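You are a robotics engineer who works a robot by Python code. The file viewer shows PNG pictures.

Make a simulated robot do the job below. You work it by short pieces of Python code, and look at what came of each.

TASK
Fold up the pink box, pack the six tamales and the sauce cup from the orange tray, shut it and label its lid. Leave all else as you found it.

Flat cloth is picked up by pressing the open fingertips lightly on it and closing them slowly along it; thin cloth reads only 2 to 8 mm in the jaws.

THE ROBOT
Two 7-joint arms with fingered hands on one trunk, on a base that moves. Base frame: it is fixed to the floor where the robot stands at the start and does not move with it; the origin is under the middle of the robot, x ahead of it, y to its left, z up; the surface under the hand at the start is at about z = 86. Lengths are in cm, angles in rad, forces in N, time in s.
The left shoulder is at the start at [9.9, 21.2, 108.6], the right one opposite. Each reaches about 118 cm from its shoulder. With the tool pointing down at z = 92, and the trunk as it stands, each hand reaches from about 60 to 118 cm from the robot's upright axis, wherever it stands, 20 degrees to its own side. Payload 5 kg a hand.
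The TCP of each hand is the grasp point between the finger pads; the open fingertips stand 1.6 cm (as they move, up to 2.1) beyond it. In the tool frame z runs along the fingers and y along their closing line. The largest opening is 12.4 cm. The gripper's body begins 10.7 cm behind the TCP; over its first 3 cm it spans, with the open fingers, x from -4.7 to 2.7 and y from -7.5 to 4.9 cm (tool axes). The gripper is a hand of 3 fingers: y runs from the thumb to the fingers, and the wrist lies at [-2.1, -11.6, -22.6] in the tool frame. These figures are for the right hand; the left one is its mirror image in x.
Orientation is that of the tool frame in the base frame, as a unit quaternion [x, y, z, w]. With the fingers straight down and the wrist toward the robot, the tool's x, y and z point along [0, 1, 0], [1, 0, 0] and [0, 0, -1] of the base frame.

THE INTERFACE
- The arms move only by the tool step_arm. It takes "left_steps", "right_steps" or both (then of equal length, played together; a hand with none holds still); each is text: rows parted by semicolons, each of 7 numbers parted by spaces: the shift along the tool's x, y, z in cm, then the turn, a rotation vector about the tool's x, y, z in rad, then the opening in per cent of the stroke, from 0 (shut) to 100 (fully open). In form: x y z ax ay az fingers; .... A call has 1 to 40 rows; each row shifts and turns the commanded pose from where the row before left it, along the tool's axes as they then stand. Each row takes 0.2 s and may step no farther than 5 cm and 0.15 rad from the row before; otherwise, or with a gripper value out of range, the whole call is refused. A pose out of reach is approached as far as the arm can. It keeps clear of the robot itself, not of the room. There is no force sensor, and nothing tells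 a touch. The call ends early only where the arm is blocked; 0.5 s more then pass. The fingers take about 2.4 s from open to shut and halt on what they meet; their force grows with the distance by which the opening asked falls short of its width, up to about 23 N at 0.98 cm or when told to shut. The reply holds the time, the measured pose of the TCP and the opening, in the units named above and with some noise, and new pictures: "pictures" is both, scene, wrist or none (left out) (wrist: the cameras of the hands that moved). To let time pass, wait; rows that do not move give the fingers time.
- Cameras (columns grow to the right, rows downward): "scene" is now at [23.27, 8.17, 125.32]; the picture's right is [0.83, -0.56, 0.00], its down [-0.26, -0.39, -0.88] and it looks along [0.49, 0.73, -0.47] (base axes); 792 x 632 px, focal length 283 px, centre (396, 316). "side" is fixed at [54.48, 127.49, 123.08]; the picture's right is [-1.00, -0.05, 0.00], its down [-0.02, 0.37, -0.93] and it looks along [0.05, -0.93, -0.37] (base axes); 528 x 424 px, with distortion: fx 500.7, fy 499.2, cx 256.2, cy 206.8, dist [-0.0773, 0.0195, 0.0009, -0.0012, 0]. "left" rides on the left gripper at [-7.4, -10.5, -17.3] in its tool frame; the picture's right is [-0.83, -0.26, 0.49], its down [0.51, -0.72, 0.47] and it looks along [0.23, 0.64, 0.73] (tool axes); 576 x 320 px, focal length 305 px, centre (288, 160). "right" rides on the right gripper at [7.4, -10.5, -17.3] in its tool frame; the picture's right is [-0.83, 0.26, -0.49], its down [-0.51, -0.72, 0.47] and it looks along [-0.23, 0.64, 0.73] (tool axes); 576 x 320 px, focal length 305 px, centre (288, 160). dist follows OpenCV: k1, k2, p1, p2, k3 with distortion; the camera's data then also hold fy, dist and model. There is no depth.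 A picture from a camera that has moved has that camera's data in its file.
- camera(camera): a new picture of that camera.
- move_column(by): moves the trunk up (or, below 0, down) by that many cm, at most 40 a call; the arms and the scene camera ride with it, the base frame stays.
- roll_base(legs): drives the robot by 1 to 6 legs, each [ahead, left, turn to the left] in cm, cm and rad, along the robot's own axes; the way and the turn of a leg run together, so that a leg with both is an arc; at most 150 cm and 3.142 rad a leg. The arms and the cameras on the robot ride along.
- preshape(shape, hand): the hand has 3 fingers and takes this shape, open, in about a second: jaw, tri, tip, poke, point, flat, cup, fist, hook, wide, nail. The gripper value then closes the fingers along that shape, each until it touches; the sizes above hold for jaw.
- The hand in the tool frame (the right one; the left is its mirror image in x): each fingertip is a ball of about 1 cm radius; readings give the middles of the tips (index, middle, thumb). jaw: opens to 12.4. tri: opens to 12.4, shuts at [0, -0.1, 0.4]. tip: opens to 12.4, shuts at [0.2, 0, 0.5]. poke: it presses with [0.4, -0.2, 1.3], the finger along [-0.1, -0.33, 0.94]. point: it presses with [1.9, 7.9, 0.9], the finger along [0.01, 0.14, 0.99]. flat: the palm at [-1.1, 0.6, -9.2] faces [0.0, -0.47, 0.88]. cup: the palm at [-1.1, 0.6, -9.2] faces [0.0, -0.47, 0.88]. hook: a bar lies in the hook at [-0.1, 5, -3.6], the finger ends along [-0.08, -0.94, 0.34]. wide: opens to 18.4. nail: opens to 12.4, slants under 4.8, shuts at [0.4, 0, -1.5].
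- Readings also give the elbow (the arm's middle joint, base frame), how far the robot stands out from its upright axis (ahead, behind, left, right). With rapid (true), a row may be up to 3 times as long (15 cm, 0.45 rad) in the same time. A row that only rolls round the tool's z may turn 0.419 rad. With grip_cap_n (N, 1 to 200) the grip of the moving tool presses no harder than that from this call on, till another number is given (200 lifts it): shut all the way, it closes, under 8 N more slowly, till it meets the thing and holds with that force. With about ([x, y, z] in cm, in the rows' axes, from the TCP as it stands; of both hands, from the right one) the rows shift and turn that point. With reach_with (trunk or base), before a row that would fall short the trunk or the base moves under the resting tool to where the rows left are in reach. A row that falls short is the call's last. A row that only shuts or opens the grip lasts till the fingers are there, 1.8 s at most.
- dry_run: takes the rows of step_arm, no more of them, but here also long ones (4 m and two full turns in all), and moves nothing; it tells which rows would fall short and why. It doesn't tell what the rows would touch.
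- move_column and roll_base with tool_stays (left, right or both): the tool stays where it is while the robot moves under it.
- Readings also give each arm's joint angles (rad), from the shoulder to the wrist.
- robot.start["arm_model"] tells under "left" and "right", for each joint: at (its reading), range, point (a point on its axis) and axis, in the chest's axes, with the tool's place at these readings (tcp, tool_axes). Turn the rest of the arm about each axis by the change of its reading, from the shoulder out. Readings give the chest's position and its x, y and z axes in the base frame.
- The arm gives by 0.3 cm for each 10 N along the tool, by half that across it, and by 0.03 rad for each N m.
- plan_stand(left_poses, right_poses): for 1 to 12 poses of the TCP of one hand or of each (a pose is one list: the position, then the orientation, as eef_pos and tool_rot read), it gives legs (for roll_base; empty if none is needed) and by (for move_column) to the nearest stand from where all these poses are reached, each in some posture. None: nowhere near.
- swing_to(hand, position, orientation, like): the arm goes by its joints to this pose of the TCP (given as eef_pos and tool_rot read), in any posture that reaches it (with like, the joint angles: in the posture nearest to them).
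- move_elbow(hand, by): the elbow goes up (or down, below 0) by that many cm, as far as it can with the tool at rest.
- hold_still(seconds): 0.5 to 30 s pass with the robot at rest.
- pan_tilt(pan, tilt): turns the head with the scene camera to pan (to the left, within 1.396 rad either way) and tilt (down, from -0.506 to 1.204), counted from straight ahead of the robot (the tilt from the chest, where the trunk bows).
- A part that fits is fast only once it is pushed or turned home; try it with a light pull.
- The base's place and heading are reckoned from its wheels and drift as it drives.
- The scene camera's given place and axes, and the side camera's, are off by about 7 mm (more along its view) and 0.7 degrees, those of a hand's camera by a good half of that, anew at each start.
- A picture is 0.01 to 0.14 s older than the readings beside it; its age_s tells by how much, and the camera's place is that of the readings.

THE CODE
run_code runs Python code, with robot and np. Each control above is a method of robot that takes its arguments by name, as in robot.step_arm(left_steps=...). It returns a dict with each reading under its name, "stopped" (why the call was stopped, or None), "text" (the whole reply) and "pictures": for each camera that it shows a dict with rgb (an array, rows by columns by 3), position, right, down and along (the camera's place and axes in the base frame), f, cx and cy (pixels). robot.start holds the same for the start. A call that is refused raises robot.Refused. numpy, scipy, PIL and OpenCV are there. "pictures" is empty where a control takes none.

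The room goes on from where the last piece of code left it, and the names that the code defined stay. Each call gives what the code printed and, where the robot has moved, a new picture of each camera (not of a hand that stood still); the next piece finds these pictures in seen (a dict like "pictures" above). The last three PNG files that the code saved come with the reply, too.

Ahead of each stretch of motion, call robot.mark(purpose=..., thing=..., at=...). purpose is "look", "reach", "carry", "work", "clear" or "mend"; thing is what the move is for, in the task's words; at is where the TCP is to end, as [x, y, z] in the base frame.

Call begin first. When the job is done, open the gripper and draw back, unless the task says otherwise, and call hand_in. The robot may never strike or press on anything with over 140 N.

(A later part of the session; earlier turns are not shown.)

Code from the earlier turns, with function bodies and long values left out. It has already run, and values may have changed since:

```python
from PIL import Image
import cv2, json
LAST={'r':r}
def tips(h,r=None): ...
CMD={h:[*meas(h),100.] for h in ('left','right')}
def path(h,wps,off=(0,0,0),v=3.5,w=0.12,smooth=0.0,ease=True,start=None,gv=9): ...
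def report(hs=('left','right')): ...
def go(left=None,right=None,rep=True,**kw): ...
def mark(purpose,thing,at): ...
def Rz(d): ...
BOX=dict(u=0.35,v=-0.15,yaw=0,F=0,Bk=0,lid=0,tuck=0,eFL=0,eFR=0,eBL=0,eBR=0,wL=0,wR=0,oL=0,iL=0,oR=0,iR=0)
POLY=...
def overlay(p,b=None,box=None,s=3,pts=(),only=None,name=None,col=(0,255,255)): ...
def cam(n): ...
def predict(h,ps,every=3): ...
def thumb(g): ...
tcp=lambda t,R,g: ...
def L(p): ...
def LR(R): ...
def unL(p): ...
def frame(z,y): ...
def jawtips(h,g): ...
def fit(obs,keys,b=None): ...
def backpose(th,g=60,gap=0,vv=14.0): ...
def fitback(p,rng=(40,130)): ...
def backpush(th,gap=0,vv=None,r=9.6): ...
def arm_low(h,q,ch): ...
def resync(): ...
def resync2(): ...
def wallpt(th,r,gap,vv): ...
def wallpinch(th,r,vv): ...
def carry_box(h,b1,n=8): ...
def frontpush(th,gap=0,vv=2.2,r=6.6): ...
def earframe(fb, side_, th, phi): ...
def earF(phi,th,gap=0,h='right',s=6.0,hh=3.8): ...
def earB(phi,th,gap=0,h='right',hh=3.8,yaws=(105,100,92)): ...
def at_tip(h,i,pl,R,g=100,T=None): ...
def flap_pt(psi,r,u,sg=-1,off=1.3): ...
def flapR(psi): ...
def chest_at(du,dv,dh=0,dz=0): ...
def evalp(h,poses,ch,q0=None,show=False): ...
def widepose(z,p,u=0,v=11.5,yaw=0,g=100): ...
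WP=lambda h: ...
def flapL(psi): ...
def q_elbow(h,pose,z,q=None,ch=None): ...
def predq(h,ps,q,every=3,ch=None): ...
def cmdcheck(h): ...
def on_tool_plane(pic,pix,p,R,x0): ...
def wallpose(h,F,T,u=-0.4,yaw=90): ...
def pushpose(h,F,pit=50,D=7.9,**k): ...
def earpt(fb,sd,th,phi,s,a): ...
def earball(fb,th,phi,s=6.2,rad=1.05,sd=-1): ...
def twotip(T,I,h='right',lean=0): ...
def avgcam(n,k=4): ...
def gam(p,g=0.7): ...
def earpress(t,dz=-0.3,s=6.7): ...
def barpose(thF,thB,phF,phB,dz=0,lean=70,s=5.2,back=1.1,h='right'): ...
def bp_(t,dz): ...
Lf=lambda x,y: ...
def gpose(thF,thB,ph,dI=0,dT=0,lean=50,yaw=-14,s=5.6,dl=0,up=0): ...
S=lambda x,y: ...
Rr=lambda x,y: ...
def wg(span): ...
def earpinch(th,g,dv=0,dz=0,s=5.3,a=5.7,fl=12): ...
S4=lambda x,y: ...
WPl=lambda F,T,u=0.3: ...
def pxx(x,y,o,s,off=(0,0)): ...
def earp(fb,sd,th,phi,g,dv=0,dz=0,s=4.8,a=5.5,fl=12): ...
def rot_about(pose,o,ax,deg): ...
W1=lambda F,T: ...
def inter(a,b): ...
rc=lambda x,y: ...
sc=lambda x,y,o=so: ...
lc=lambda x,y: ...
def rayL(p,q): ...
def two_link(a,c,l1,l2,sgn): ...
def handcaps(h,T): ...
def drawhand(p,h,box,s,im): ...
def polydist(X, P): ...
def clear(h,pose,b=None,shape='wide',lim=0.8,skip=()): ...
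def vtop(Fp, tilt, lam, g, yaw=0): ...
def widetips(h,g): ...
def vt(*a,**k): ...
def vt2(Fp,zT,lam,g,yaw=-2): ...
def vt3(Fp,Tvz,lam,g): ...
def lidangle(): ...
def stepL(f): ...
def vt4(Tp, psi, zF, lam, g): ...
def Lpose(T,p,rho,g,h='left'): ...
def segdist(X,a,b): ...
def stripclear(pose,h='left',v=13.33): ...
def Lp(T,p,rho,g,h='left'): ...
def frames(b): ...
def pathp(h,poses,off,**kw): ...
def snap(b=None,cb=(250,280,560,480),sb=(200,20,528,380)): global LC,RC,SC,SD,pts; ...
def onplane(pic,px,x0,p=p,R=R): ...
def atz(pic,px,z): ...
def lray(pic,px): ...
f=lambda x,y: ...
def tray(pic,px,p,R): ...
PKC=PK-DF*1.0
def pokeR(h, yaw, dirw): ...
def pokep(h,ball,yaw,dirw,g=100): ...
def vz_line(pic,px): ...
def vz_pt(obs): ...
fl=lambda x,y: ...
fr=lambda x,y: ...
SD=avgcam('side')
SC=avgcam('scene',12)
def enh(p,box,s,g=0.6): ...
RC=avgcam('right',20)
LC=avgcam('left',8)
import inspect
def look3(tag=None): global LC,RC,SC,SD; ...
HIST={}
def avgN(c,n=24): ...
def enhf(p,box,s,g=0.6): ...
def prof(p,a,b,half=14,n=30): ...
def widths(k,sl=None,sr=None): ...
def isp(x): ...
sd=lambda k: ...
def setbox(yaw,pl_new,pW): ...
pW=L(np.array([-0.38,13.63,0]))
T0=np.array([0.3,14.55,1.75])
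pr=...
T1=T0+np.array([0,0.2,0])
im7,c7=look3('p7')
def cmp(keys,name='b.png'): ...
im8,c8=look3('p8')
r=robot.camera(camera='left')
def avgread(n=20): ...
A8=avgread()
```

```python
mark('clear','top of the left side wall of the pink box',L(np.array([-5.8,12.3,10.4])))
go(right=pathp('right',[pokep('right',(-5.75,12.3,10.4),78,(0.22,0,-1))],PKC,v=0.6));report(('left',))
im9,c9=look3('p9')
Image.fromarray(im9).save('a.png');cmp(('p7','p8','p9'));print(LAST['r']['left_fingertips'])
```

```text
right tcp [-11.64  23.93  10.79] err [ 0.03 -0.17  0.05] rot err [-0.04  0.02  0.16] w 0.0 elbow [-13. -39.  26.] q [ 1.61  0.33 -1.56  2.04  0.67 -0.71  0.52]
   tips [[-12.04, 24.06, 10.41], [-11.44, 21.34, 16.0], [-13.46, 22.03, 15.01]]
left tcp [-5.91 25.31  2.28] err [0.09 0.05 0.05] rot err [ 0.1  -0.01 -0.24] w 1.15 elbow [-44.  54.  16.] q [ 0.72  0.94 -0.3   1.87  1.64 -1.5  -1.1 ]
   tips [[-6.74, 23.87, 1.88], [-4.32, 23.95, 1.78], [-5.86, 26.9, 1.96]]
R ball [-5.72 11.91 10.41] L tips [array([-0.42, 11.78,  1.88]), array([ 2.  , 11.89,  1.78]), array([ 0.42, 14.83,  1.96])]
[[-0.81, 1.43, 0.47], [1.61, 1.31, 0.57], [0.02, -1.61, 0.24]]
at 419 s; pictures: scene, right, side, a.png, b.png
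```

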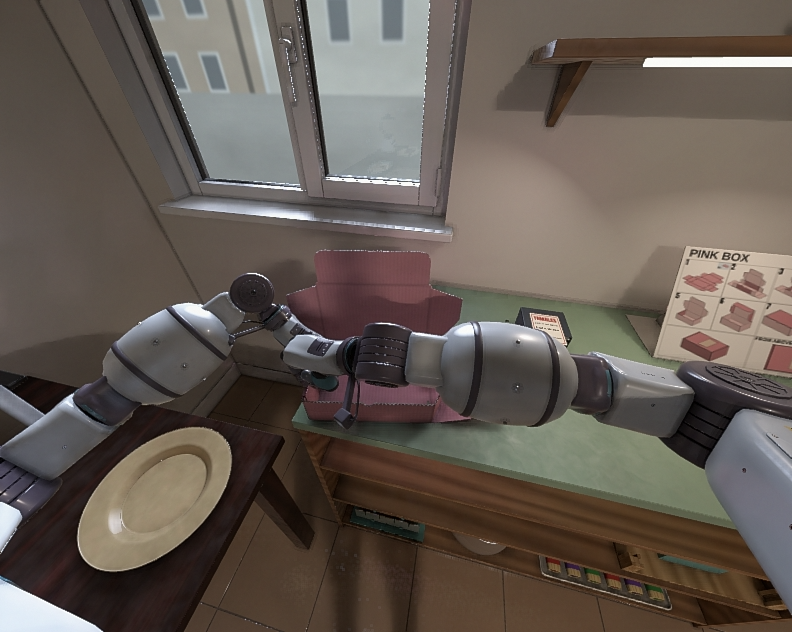

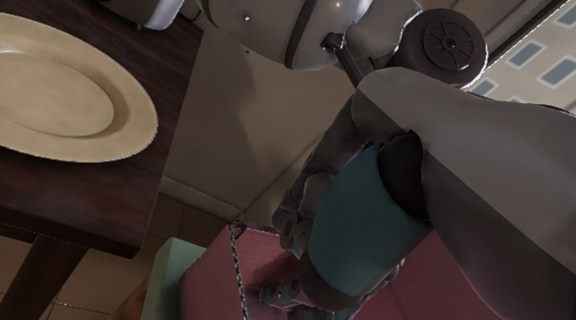

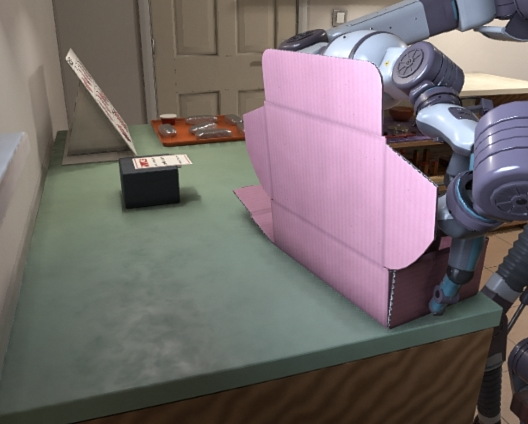

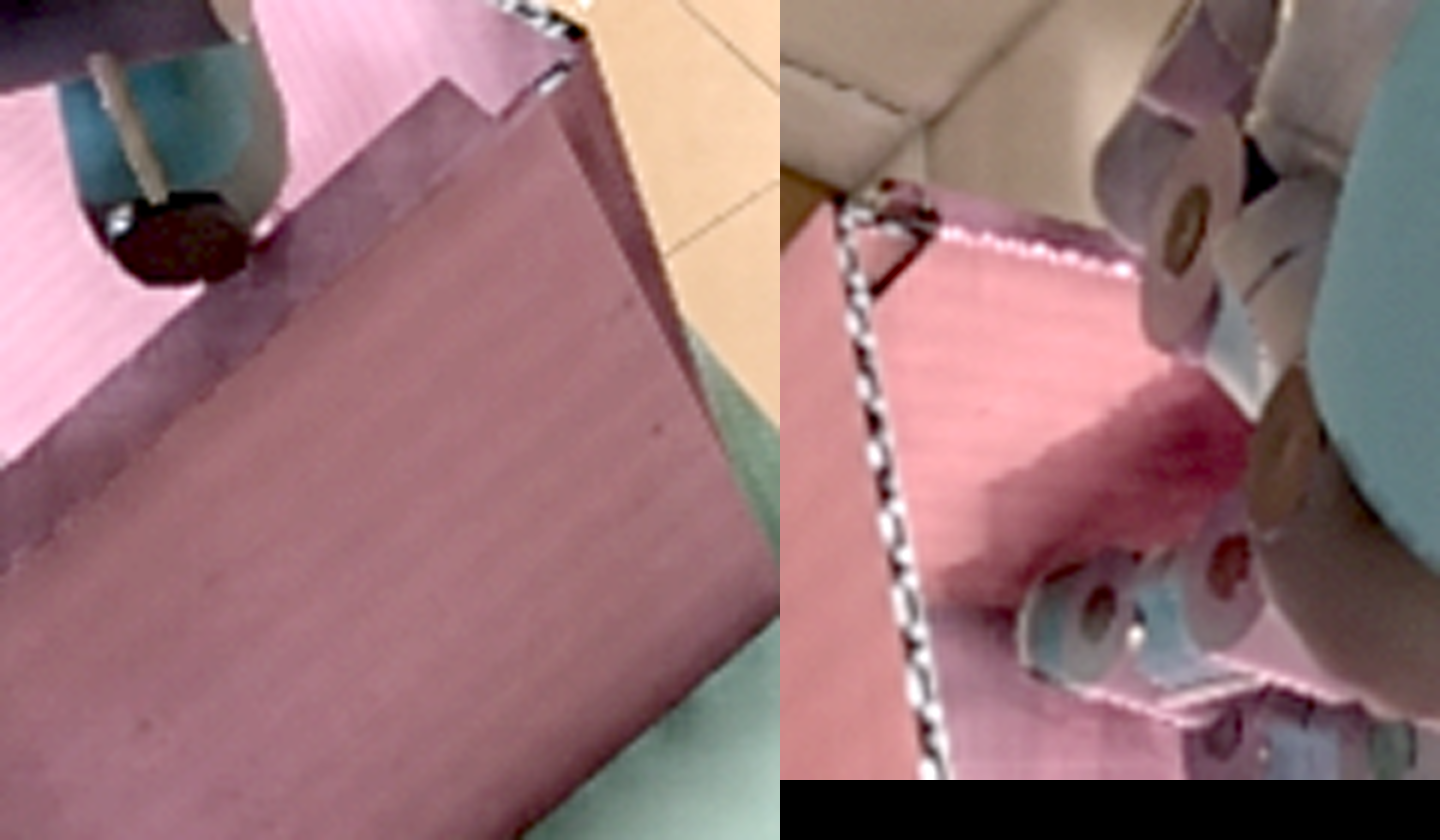

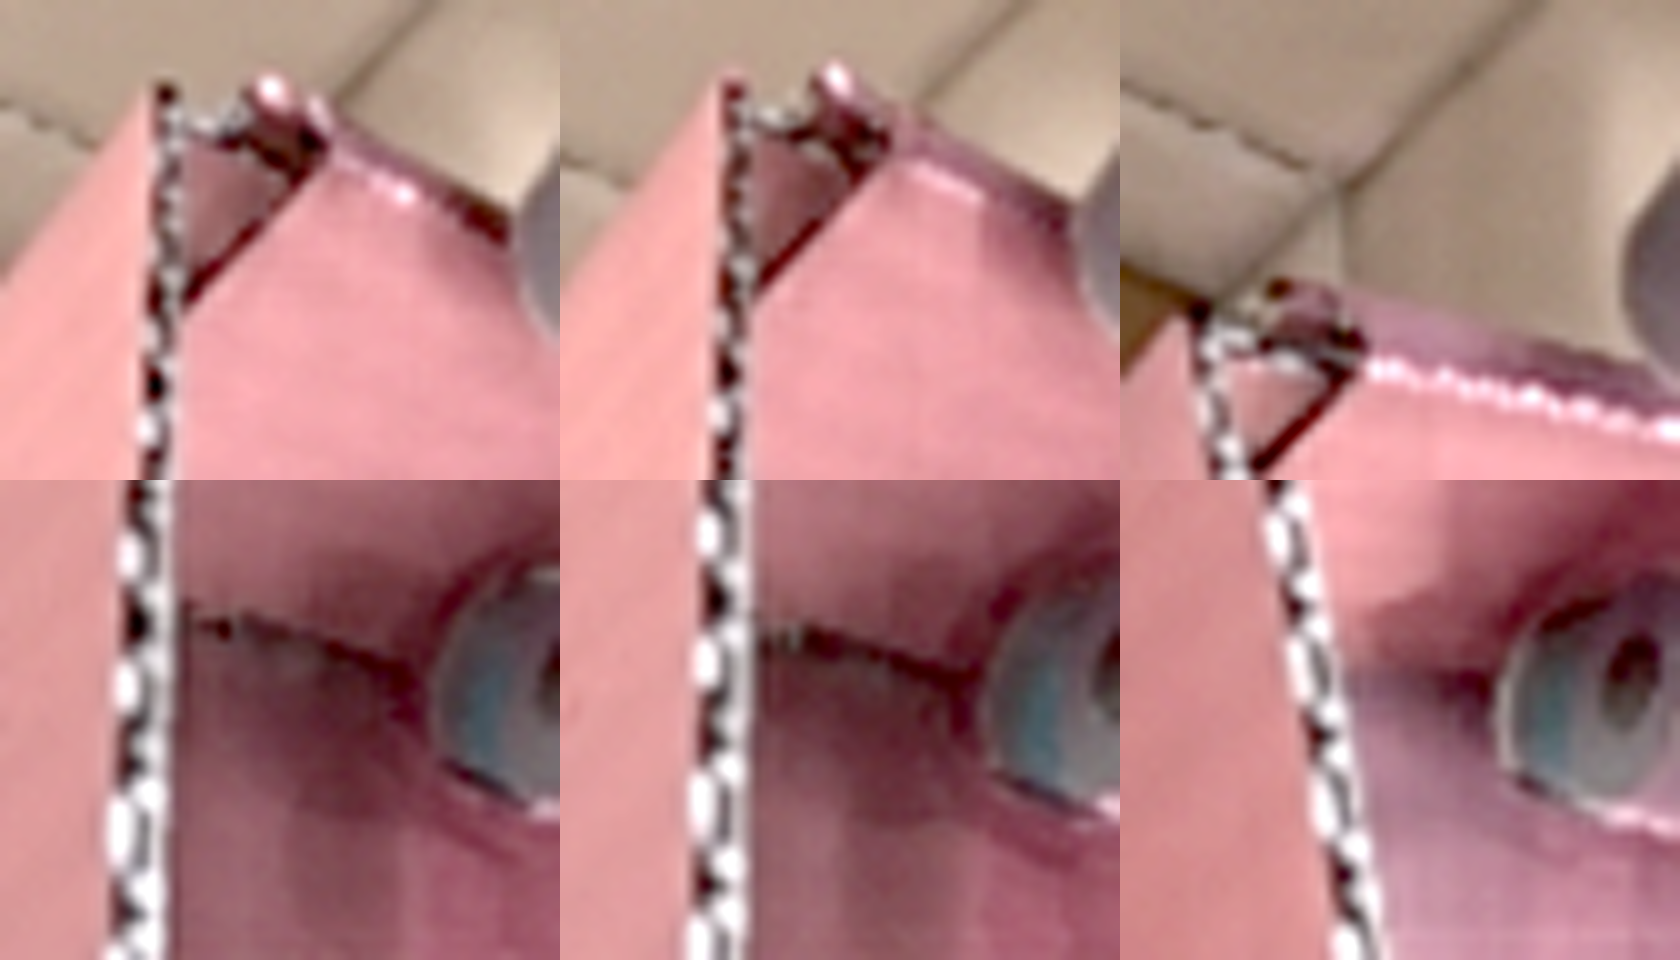

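```python
Image.fromarray(enh(SC,(270,235,520,450),6)).save('a.png')
Image.fromarray(enh(SD,(220,30,528,345),4,g=0.8)).save('b.png')
Image.fromarray(np.vstack([cv2.resize(gam(X,0.7)['rgb'],None,fx=2,fy=2,interpolation=cv2.INTER_CUBIC) for X in (RC,LC)])).save('c.png')
```

```text
at 419 s; pictures: a.png, b.png, c.png
```

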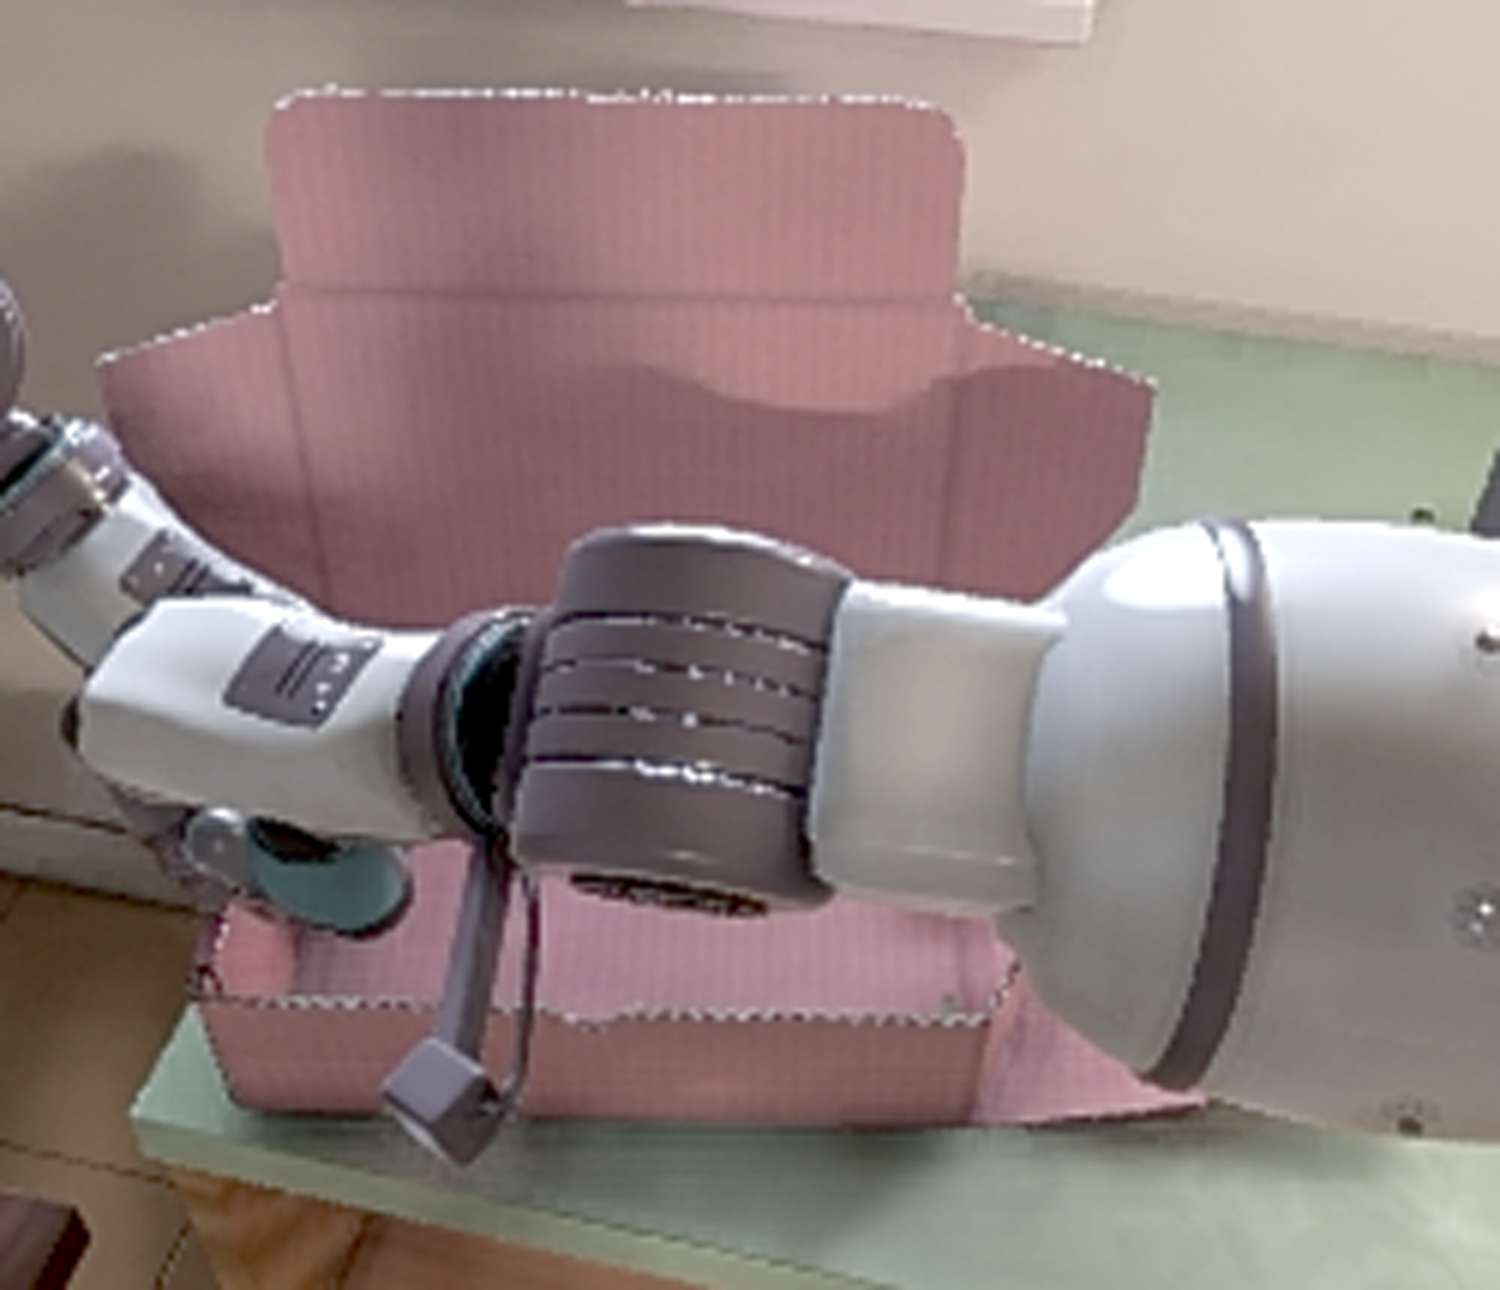

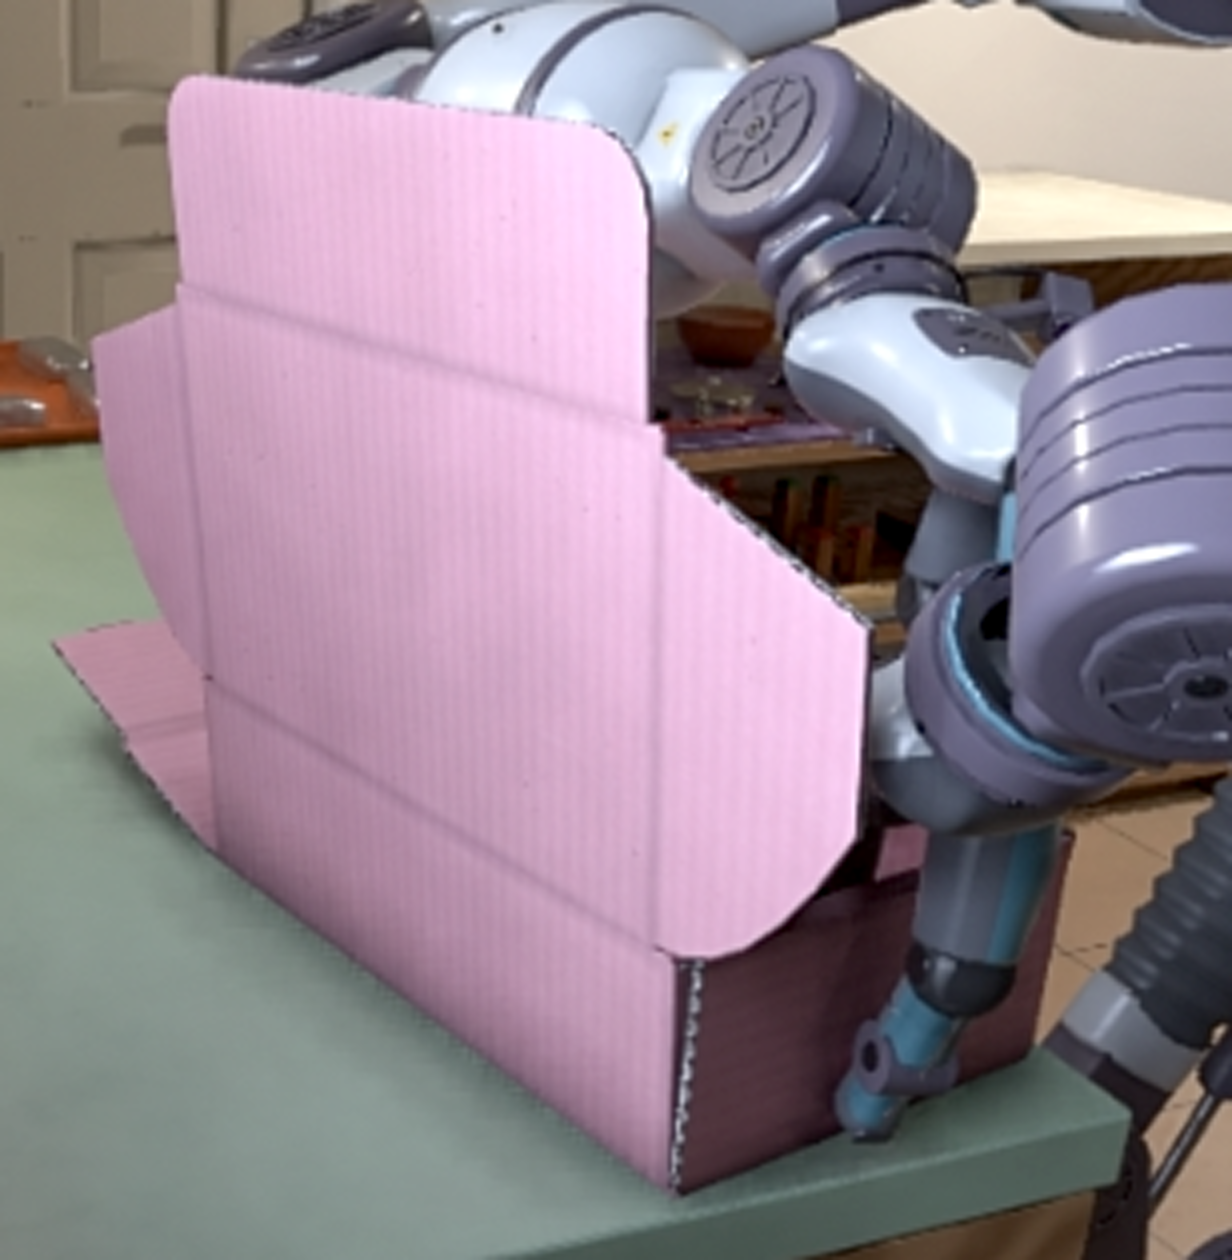

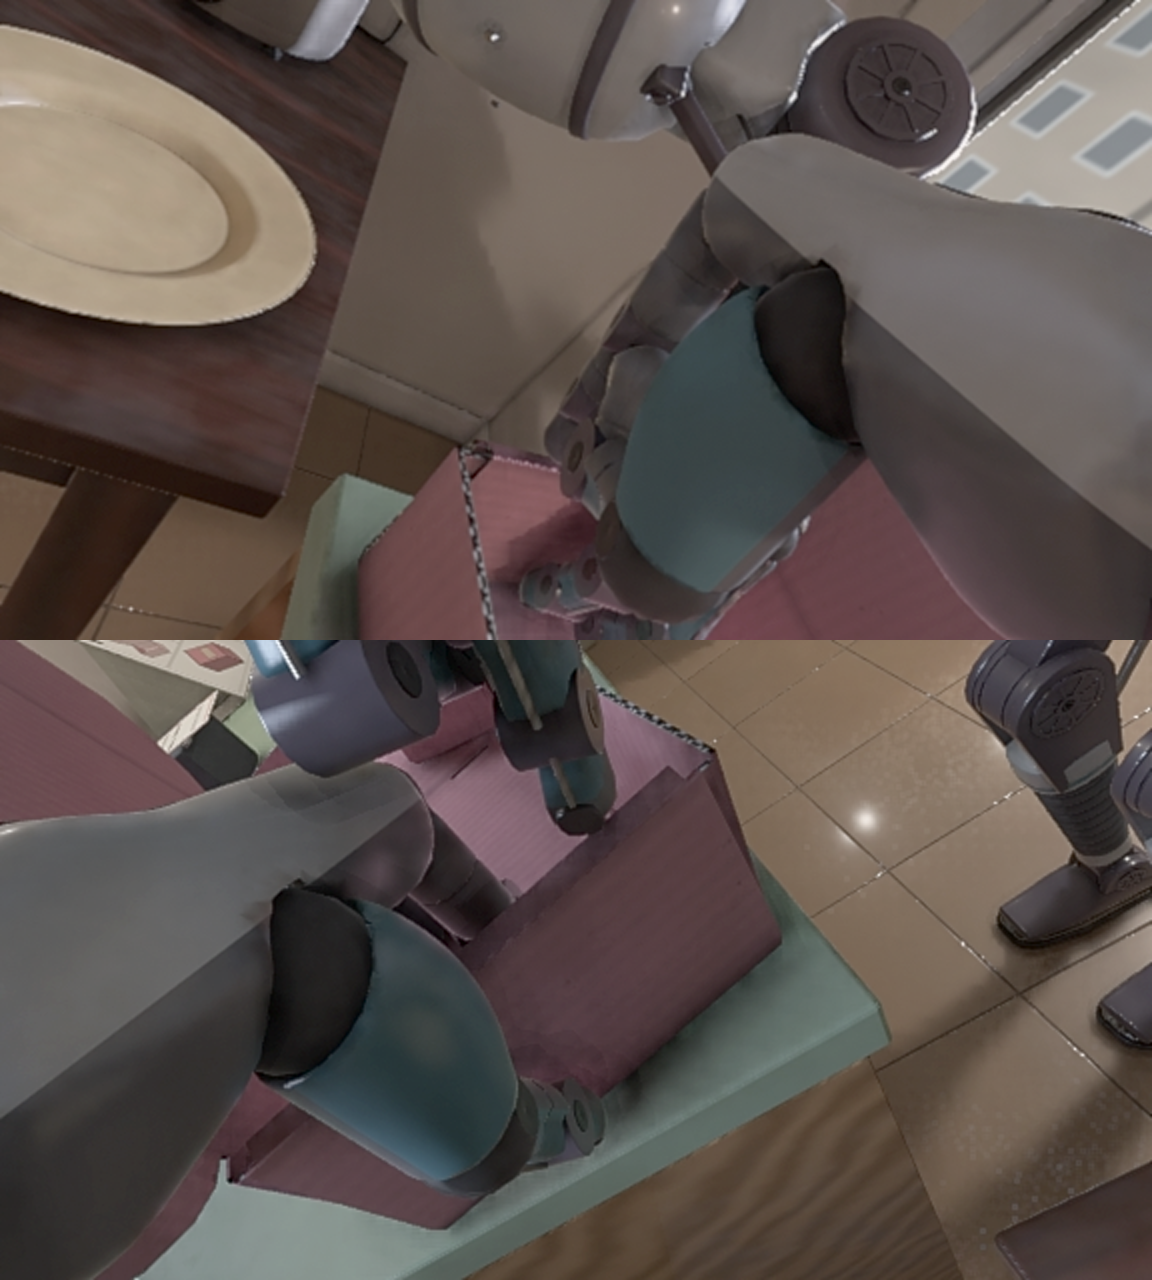

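```python
print({k:np.round(v,2).tolist() for k,v in POLY.items() if k in('lid','wR','tuck','Bk','eBR','eFR','iR')})
s=lambda x,y,o=(0.3,0):pxx(x,y,(270,235),6,o);d=lambda x,y:pxx(x,y,(220,30),4)
obs=[(SC,('F',(-8.3,-13.45)),s(990,1020)),(SC,('F',(-8.3,13.45)),s(203,998,(1.5,0.3))),(SC,('floor',(-8.3,13.6,-0.15)),s(240,1105,(1.5,0.3))),(SC,('floor',(-8.3,-13.45,-0.15)),s(970,1122)),
(SC,('lid',(16,12.55)),s(275,297,(1,0))),(SC,('lid',(16,-12.55)),s(962,303)),
(SD,('floor',(8.3,13.8,-0.15)),d(678,1190)),(SD,('floor',(8.3,-13.5,-0.15)),d(218,850)),(SD,('lid',(16,12.55)),d(662,428)),(SD,('lid',(16,-12.55)),d(180,287)),(SD,('iR',(7.6,-8.15)),d(52,642))]
b0=dict(BOX,yaw=12,u=-4,F=86,Bk=86,oR=12)
f=fit(obs,['u','v','yaw','F','Bk','lid','oR'],b0)
f1=fit(obs[:6],['u','v','yaw','F','Bk'],b0);f2=fit(obs[6:],['u','v','yaw','Bk','oR'],b0)
overlay(SC,dict(b0,**f),(270,235,520,450),6,name='a.png');overlay(SD,dict(b0,**f),(220,30,528,345),4,name='b.png')
overlay(LC,dict(b0,**f),None,2.5,name='c.png');
```

```text
{'Bk': [[0.0, -13.45], [8.3, -13.45], [8.3, 13.45], [0.0, 13.45]], 'lid': [[0.0, -12.55], [16.0, -12.55], [16.0, 12.55], [0.0, 12.55]], 'tuck': [[0.0, -12.2], [6.7, -12.2], [7.7, -11.0], [7.7, 11.0], [6.7, 12.2], [0.0, 12.2]], 'eBR': [[0.25, 0.0], [0.25, -7.7], [6.6, -7.7], [7.6, -5.3], [8.0, 0.0]], 'eFR': [[-0.25, 0.0], [-0.25, -7.7], [-6.6, -7.7], [-7.6, -5.3], [-8.0, 0.0]], 'wR': [[0.2, 0.0], [0.7, -2.0], [2.8, -4.6], [7.0, -7.5], [12.5, -7.5], [15.3, 0.0]], 'iR': [[-7.9, 0.0], [7.9, 0.0], [7.6, -8.15], [-7.6, -8.15]]}
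{'u': -3.9, 'v': 12.1, 'yaw': 13.0, 'F': 87.0, 'Bk': 91.6, 'lid': -11.0, 'oR': 13.9} res 3.2
{'u': -3.3, 'v': 12.3, 'yaw': 12.5, 'F': 83.2, 'Bk': 86.7} res 2.0
{'u': -4.2, 'v': 11.8, 'yaw': 13.5, 'Bk': 84.0, 'oR': 13.6} res 2.0
at 419 s; pictures: a.png, b.png, c.png
```

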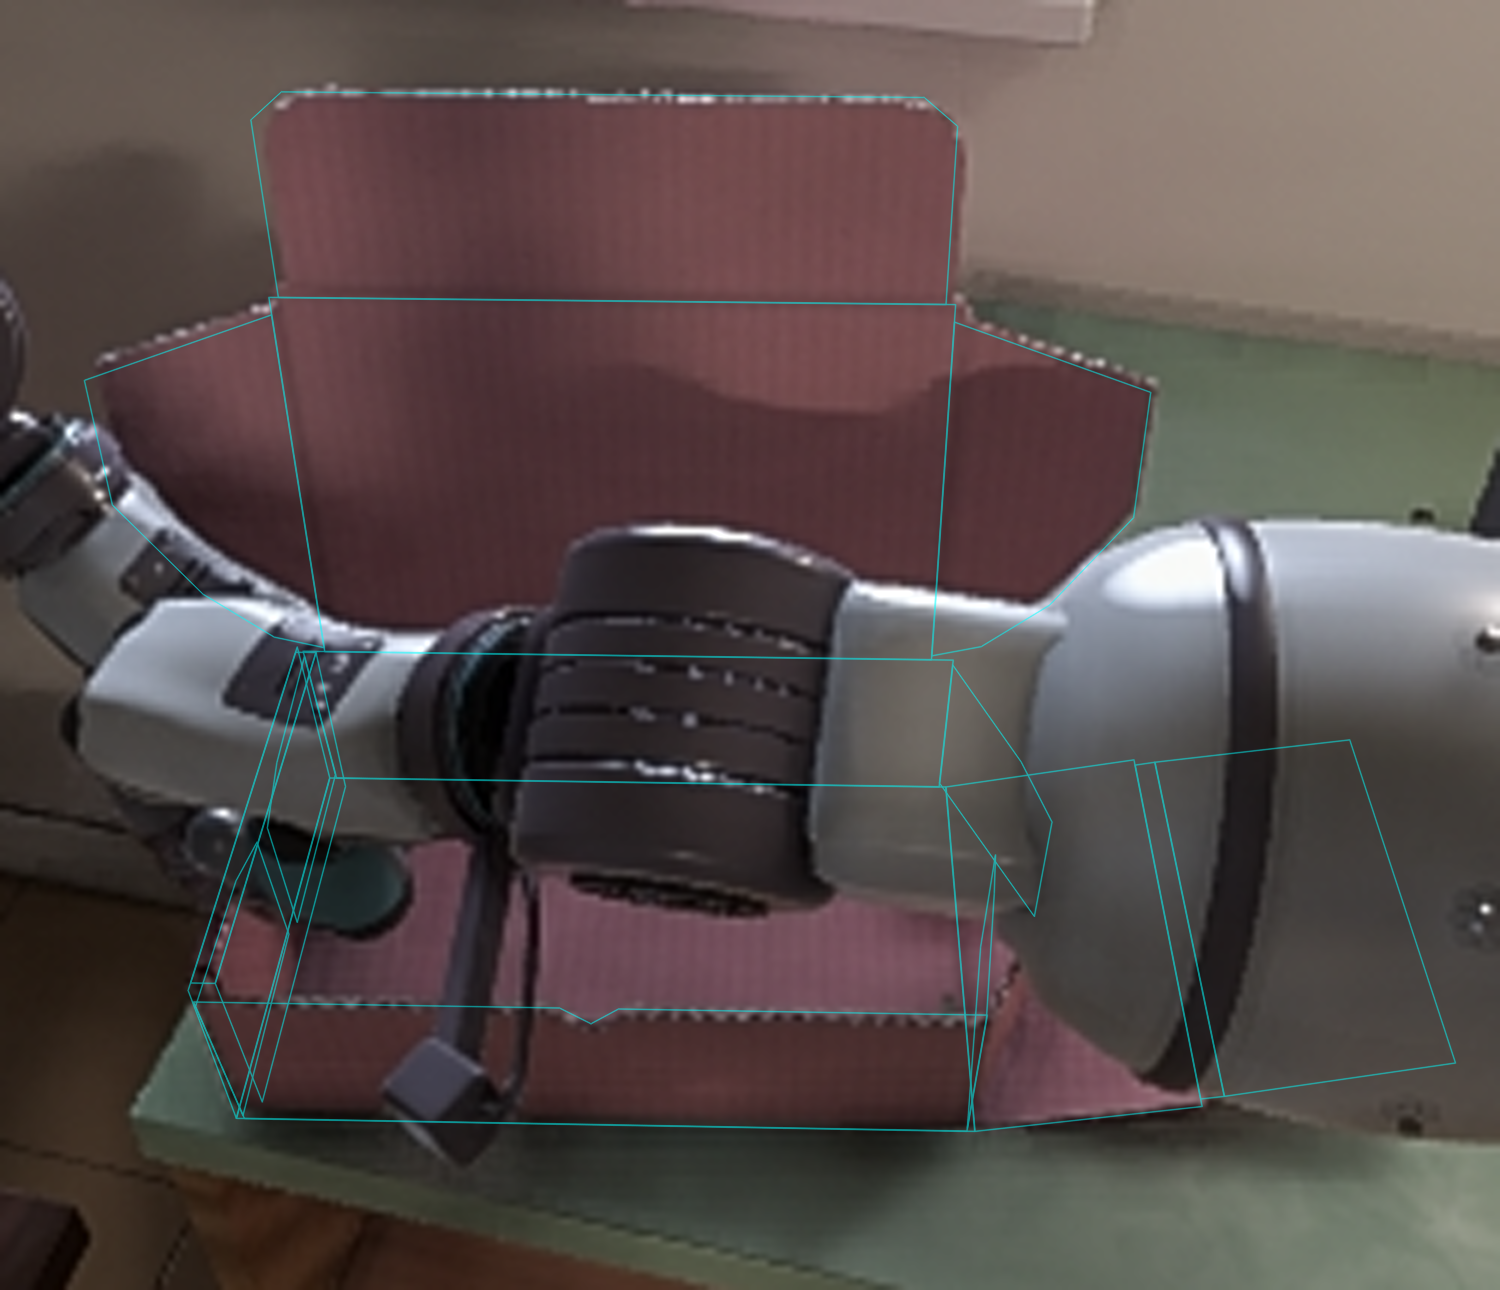

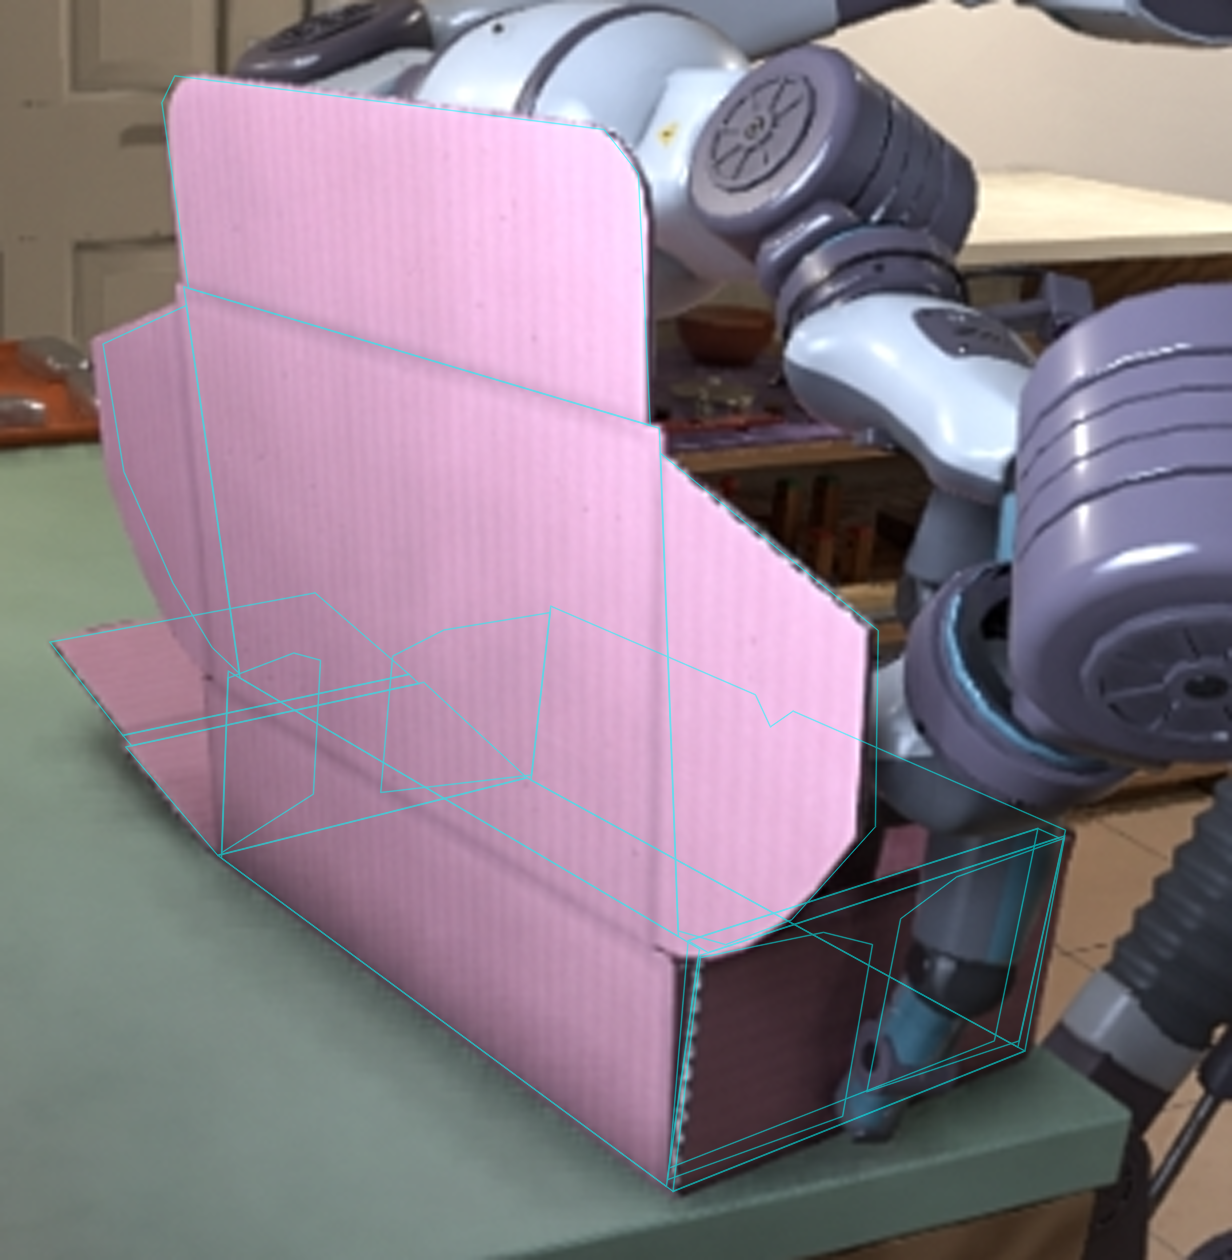

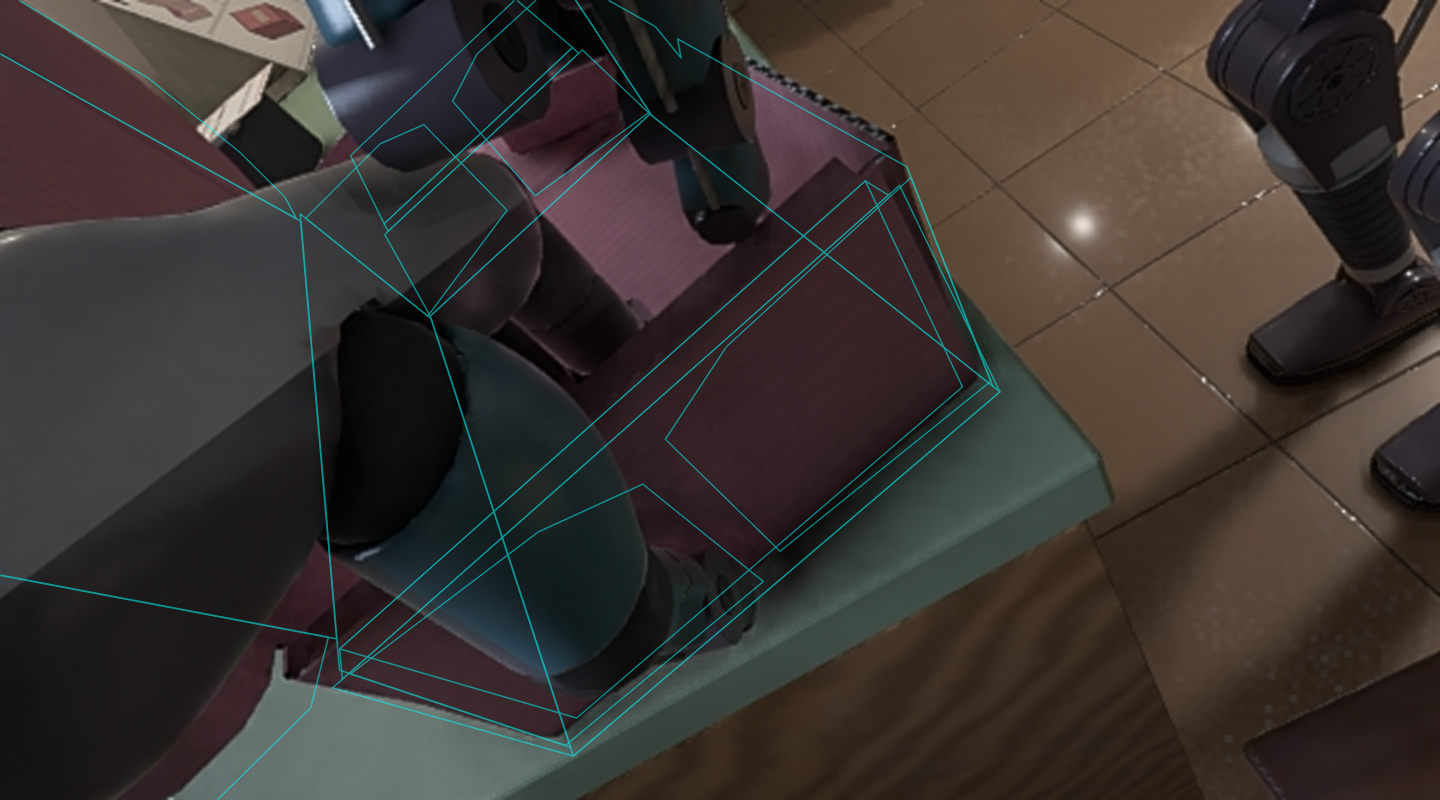

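```python
BOX.update(u=-3.8,v=12.0,yaw=13.0,F=86,Bk=86,lid=-1,oR=13.7,eFR=78,eBR=63)
import types
fs=[(k,v) for k,v in globals().items() if isinstance(v,types.FunctionType)]
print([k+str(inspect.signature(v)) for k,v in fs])
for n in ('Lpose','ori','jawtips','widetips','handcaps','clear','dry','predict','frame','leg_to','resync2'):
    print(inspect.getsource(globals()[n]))
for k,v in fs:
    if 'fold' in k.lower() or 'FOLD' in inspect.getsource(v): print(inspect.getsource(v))
```

```text
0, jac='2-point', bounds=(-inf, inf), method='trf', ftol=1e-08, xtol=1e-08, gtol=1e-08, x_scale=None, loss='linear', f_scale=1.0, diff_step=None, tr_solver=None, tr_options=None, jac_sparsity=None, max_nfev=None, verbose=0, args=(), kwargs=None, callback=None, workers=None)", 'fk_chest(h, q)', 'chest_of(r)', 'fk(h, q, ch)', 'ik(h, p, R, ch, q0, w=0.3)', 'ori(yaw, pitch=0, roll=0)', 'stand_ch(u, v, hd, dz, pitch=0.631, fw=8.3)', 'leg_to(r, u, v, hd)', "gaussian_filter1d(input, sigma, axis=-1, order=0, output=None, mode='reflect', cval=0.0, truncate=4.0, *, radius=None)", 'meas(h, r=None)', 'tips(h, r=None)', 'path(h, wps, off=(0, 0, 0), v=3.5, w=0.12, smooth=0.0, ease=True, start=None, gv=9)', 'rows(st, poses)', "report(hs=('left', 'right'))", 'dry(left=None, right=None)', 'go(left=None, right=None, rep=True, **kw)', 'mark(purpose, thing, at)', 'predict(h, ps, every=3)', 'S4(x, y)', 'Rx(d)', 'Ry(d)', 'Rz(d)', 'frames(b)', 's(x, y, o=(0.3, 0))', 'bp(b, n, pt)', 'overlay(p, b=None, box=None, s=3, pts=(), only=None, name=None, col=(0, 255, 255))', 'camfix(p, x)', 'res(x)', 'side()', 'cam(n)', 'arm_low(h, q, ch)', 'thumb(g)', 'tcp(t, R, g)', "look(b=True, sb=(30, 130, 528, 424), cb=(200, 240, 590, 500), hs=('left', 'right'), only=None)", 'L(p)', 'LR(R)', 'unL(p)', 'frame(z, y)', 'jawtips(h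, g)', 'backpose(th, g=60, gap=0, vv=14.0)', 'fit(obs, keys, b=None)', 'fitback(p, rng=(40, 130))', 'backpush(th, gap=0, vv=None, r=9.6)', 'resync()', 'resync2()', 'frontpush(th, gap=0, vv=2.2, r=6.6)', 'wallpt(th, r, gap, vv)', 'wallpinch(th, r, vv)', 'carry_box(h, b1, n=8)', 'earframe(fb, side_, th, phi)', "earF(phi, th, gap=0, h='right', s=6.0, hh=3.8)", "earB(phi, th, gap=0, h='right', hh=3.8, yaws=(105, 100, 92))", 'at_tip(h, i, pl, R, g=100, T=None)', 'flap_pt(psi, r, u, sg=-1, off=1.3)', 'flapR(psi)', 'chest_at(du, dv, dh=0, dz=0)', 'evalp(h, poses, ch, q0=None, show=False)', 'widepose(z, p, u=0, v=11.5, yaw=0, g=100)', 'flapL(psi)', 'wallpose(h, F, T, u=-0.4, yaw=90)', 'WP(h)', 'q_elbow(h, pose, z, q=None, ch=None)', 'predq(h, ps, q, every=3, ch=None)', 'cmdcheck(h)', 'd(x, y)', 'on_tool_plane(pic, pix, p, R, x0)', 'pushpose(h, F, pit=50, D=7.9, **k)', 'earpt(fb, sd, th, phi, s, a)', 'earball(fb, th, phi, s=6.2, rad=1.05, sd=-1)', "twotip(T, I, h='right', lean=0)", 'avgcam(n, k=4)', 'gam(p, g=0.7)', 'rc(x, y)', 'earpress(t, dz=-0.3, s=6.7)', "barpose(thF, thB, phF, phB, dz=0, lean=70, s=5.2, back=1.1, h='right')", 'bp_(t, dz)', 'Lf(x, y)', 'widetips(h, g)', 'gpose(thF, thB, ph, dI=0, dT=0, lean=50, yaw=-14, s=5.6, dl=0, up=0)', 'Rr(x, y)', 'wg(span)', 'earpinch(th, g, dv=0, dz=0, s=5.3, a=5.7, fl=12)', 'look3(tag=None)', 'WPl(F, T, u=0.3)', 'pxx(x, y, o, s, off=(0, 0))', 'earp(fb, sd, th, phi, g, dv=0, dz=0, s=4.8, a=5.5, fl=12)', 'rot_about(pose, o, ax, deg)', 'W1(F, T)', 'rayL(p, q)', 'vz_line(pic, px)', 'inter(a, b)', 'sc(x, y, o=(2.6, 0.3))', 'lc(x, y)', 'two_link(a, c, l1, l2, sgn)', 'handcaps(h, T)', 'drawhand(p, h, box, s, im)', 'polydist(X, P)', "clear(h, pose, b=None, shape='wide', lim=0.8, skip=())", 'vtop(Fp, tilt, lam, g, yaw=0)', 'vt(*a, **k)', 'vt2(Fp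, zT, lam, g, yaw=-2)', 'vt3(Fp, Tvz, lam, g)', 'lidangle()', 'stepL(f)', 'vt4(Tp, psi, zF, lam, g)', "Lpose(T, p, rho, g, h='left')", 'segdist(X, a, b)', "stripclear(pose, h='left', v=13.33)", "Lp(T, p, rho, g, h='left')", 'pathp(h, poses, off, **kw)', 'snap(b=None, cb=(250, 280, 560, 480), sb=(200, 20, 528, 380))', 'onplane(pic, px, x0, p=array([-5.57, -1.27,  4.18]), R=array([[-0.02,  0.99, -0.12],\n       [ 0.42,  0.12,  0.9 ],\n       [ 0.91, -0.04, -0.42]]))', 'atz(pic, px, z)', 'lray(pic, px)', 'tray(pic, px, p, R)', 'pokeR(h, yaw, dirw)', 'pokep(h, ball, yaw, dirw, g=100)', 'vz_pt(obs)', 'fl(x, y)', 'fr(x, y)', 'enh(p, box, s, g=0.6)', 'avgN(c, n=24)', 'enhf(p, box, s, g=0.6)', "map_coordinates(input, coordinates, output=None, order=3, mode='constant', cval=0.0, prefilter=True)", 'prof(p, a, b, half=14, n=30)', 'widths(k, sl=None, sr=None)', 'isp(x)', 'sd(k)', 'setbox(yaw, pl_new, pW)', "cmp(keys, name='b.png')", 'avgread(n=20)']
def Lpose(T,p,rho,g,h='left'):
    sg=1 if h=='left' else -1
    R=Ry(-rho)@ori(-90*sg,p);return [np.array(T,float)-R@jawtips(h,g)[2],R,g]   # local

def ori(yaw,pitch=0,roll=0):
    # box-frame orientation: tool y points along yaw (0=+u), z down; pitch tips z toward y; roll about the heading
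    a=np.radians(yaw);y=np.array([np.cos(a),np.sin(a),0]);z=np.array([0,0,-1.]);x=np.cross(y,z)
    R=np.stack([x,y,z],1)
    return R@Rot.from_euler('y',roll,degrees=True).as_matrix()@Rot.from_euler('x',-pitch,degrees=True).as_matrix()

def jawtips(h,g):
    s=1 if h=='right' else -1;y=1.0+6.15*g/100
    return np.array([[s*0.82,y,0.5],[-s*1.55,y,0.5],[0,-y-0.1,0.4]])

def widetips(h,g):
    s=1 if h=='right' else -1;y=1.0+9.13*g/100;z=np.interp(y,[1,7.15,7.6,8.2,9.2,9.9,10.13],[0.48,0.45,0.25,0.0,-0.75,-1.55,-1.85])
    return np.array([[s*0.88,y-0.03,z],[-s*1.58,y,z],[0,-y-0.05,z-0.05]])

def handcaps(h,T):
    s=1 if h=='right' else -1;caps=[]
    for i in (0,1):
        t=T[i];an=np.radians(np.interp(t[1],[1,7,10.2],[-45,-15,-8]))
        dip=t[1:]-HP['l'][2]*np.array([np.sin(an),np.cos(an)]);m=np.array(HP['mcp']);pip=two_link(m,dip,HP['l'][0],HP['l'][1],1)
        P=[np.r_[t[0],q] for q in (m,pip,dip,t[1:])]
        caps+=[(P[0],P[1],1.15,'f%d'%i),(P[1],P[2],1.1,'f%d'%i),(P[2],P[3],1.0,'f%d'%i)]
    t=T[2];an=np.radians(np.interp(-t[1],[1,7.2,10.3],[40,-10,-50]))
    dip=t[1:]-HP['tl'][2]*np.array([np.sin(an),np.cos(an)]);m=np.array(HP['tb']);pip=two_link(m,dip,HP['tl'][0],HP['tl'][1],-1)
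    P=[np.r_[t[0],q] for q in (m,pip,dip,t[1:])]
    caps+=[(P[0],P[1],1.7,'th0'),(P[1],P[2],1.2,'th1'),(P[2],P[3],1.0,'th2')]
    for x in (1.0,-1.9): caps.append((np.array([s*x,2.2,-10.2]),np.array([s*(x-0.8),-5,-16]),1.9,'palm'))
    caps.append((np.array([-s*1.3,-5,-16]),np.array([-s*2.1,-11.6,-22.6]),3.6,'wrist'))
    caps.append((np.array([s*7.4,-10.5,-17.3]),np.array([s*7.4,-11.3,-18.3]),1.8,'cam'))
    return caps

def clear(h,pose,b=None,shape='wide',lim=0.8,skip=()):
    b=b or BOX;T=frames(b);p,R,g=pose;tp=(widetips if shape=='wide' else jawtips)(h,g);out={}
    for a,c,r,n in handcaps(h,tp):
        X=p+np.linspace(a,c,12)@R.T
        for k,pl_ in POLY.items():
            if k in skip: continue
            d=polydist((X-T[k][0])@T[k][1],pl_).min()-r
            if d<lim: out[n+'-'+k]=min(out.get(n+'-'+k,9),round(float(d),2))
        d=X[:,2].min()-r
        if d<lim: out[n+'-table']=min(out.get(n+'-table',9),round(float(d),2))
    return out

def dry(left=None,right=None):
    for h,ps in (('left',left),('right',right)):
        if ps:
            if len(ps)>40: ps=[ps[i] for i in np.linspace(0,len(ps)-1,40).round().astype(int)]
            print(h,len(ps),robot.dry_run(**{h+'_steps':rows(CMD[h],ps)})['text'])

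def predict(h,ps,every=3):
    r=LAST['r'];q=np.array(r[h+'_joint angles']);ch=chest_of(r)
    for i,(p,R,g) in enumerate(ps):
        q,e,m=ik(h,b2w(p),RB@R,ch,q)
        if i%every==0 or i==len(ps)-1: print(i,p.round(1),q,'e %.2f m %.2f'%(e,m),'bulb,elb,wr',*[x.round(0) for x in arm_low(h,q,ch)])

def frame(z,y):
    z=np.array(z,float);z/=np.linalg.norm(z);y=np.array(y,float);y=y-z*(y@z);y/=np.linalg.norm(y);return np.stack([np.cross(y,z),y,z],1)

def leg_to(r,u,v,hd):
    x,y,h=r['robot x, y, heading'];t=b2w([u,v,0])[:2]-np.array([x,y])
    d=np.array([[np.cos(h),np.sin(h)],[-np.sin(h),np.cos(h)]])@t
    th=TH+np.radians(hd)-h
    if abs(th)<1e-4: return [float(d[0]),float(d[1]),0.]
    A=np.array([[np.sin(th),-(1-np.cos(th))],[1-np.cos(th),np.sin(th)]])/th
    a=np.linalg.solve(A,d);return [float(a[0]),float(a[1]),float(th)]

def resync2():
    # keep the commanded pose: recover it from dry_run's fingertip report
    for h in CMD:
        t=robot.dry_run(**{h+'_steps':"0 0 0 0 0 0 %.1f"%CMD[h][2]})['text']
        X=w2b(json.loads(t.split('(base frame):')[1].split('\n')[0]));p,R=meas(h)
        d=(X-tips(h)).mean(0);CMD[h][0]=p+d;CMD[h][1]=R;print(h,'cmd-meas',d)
at 419 s; pictures: none, as the robot has not moved
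```

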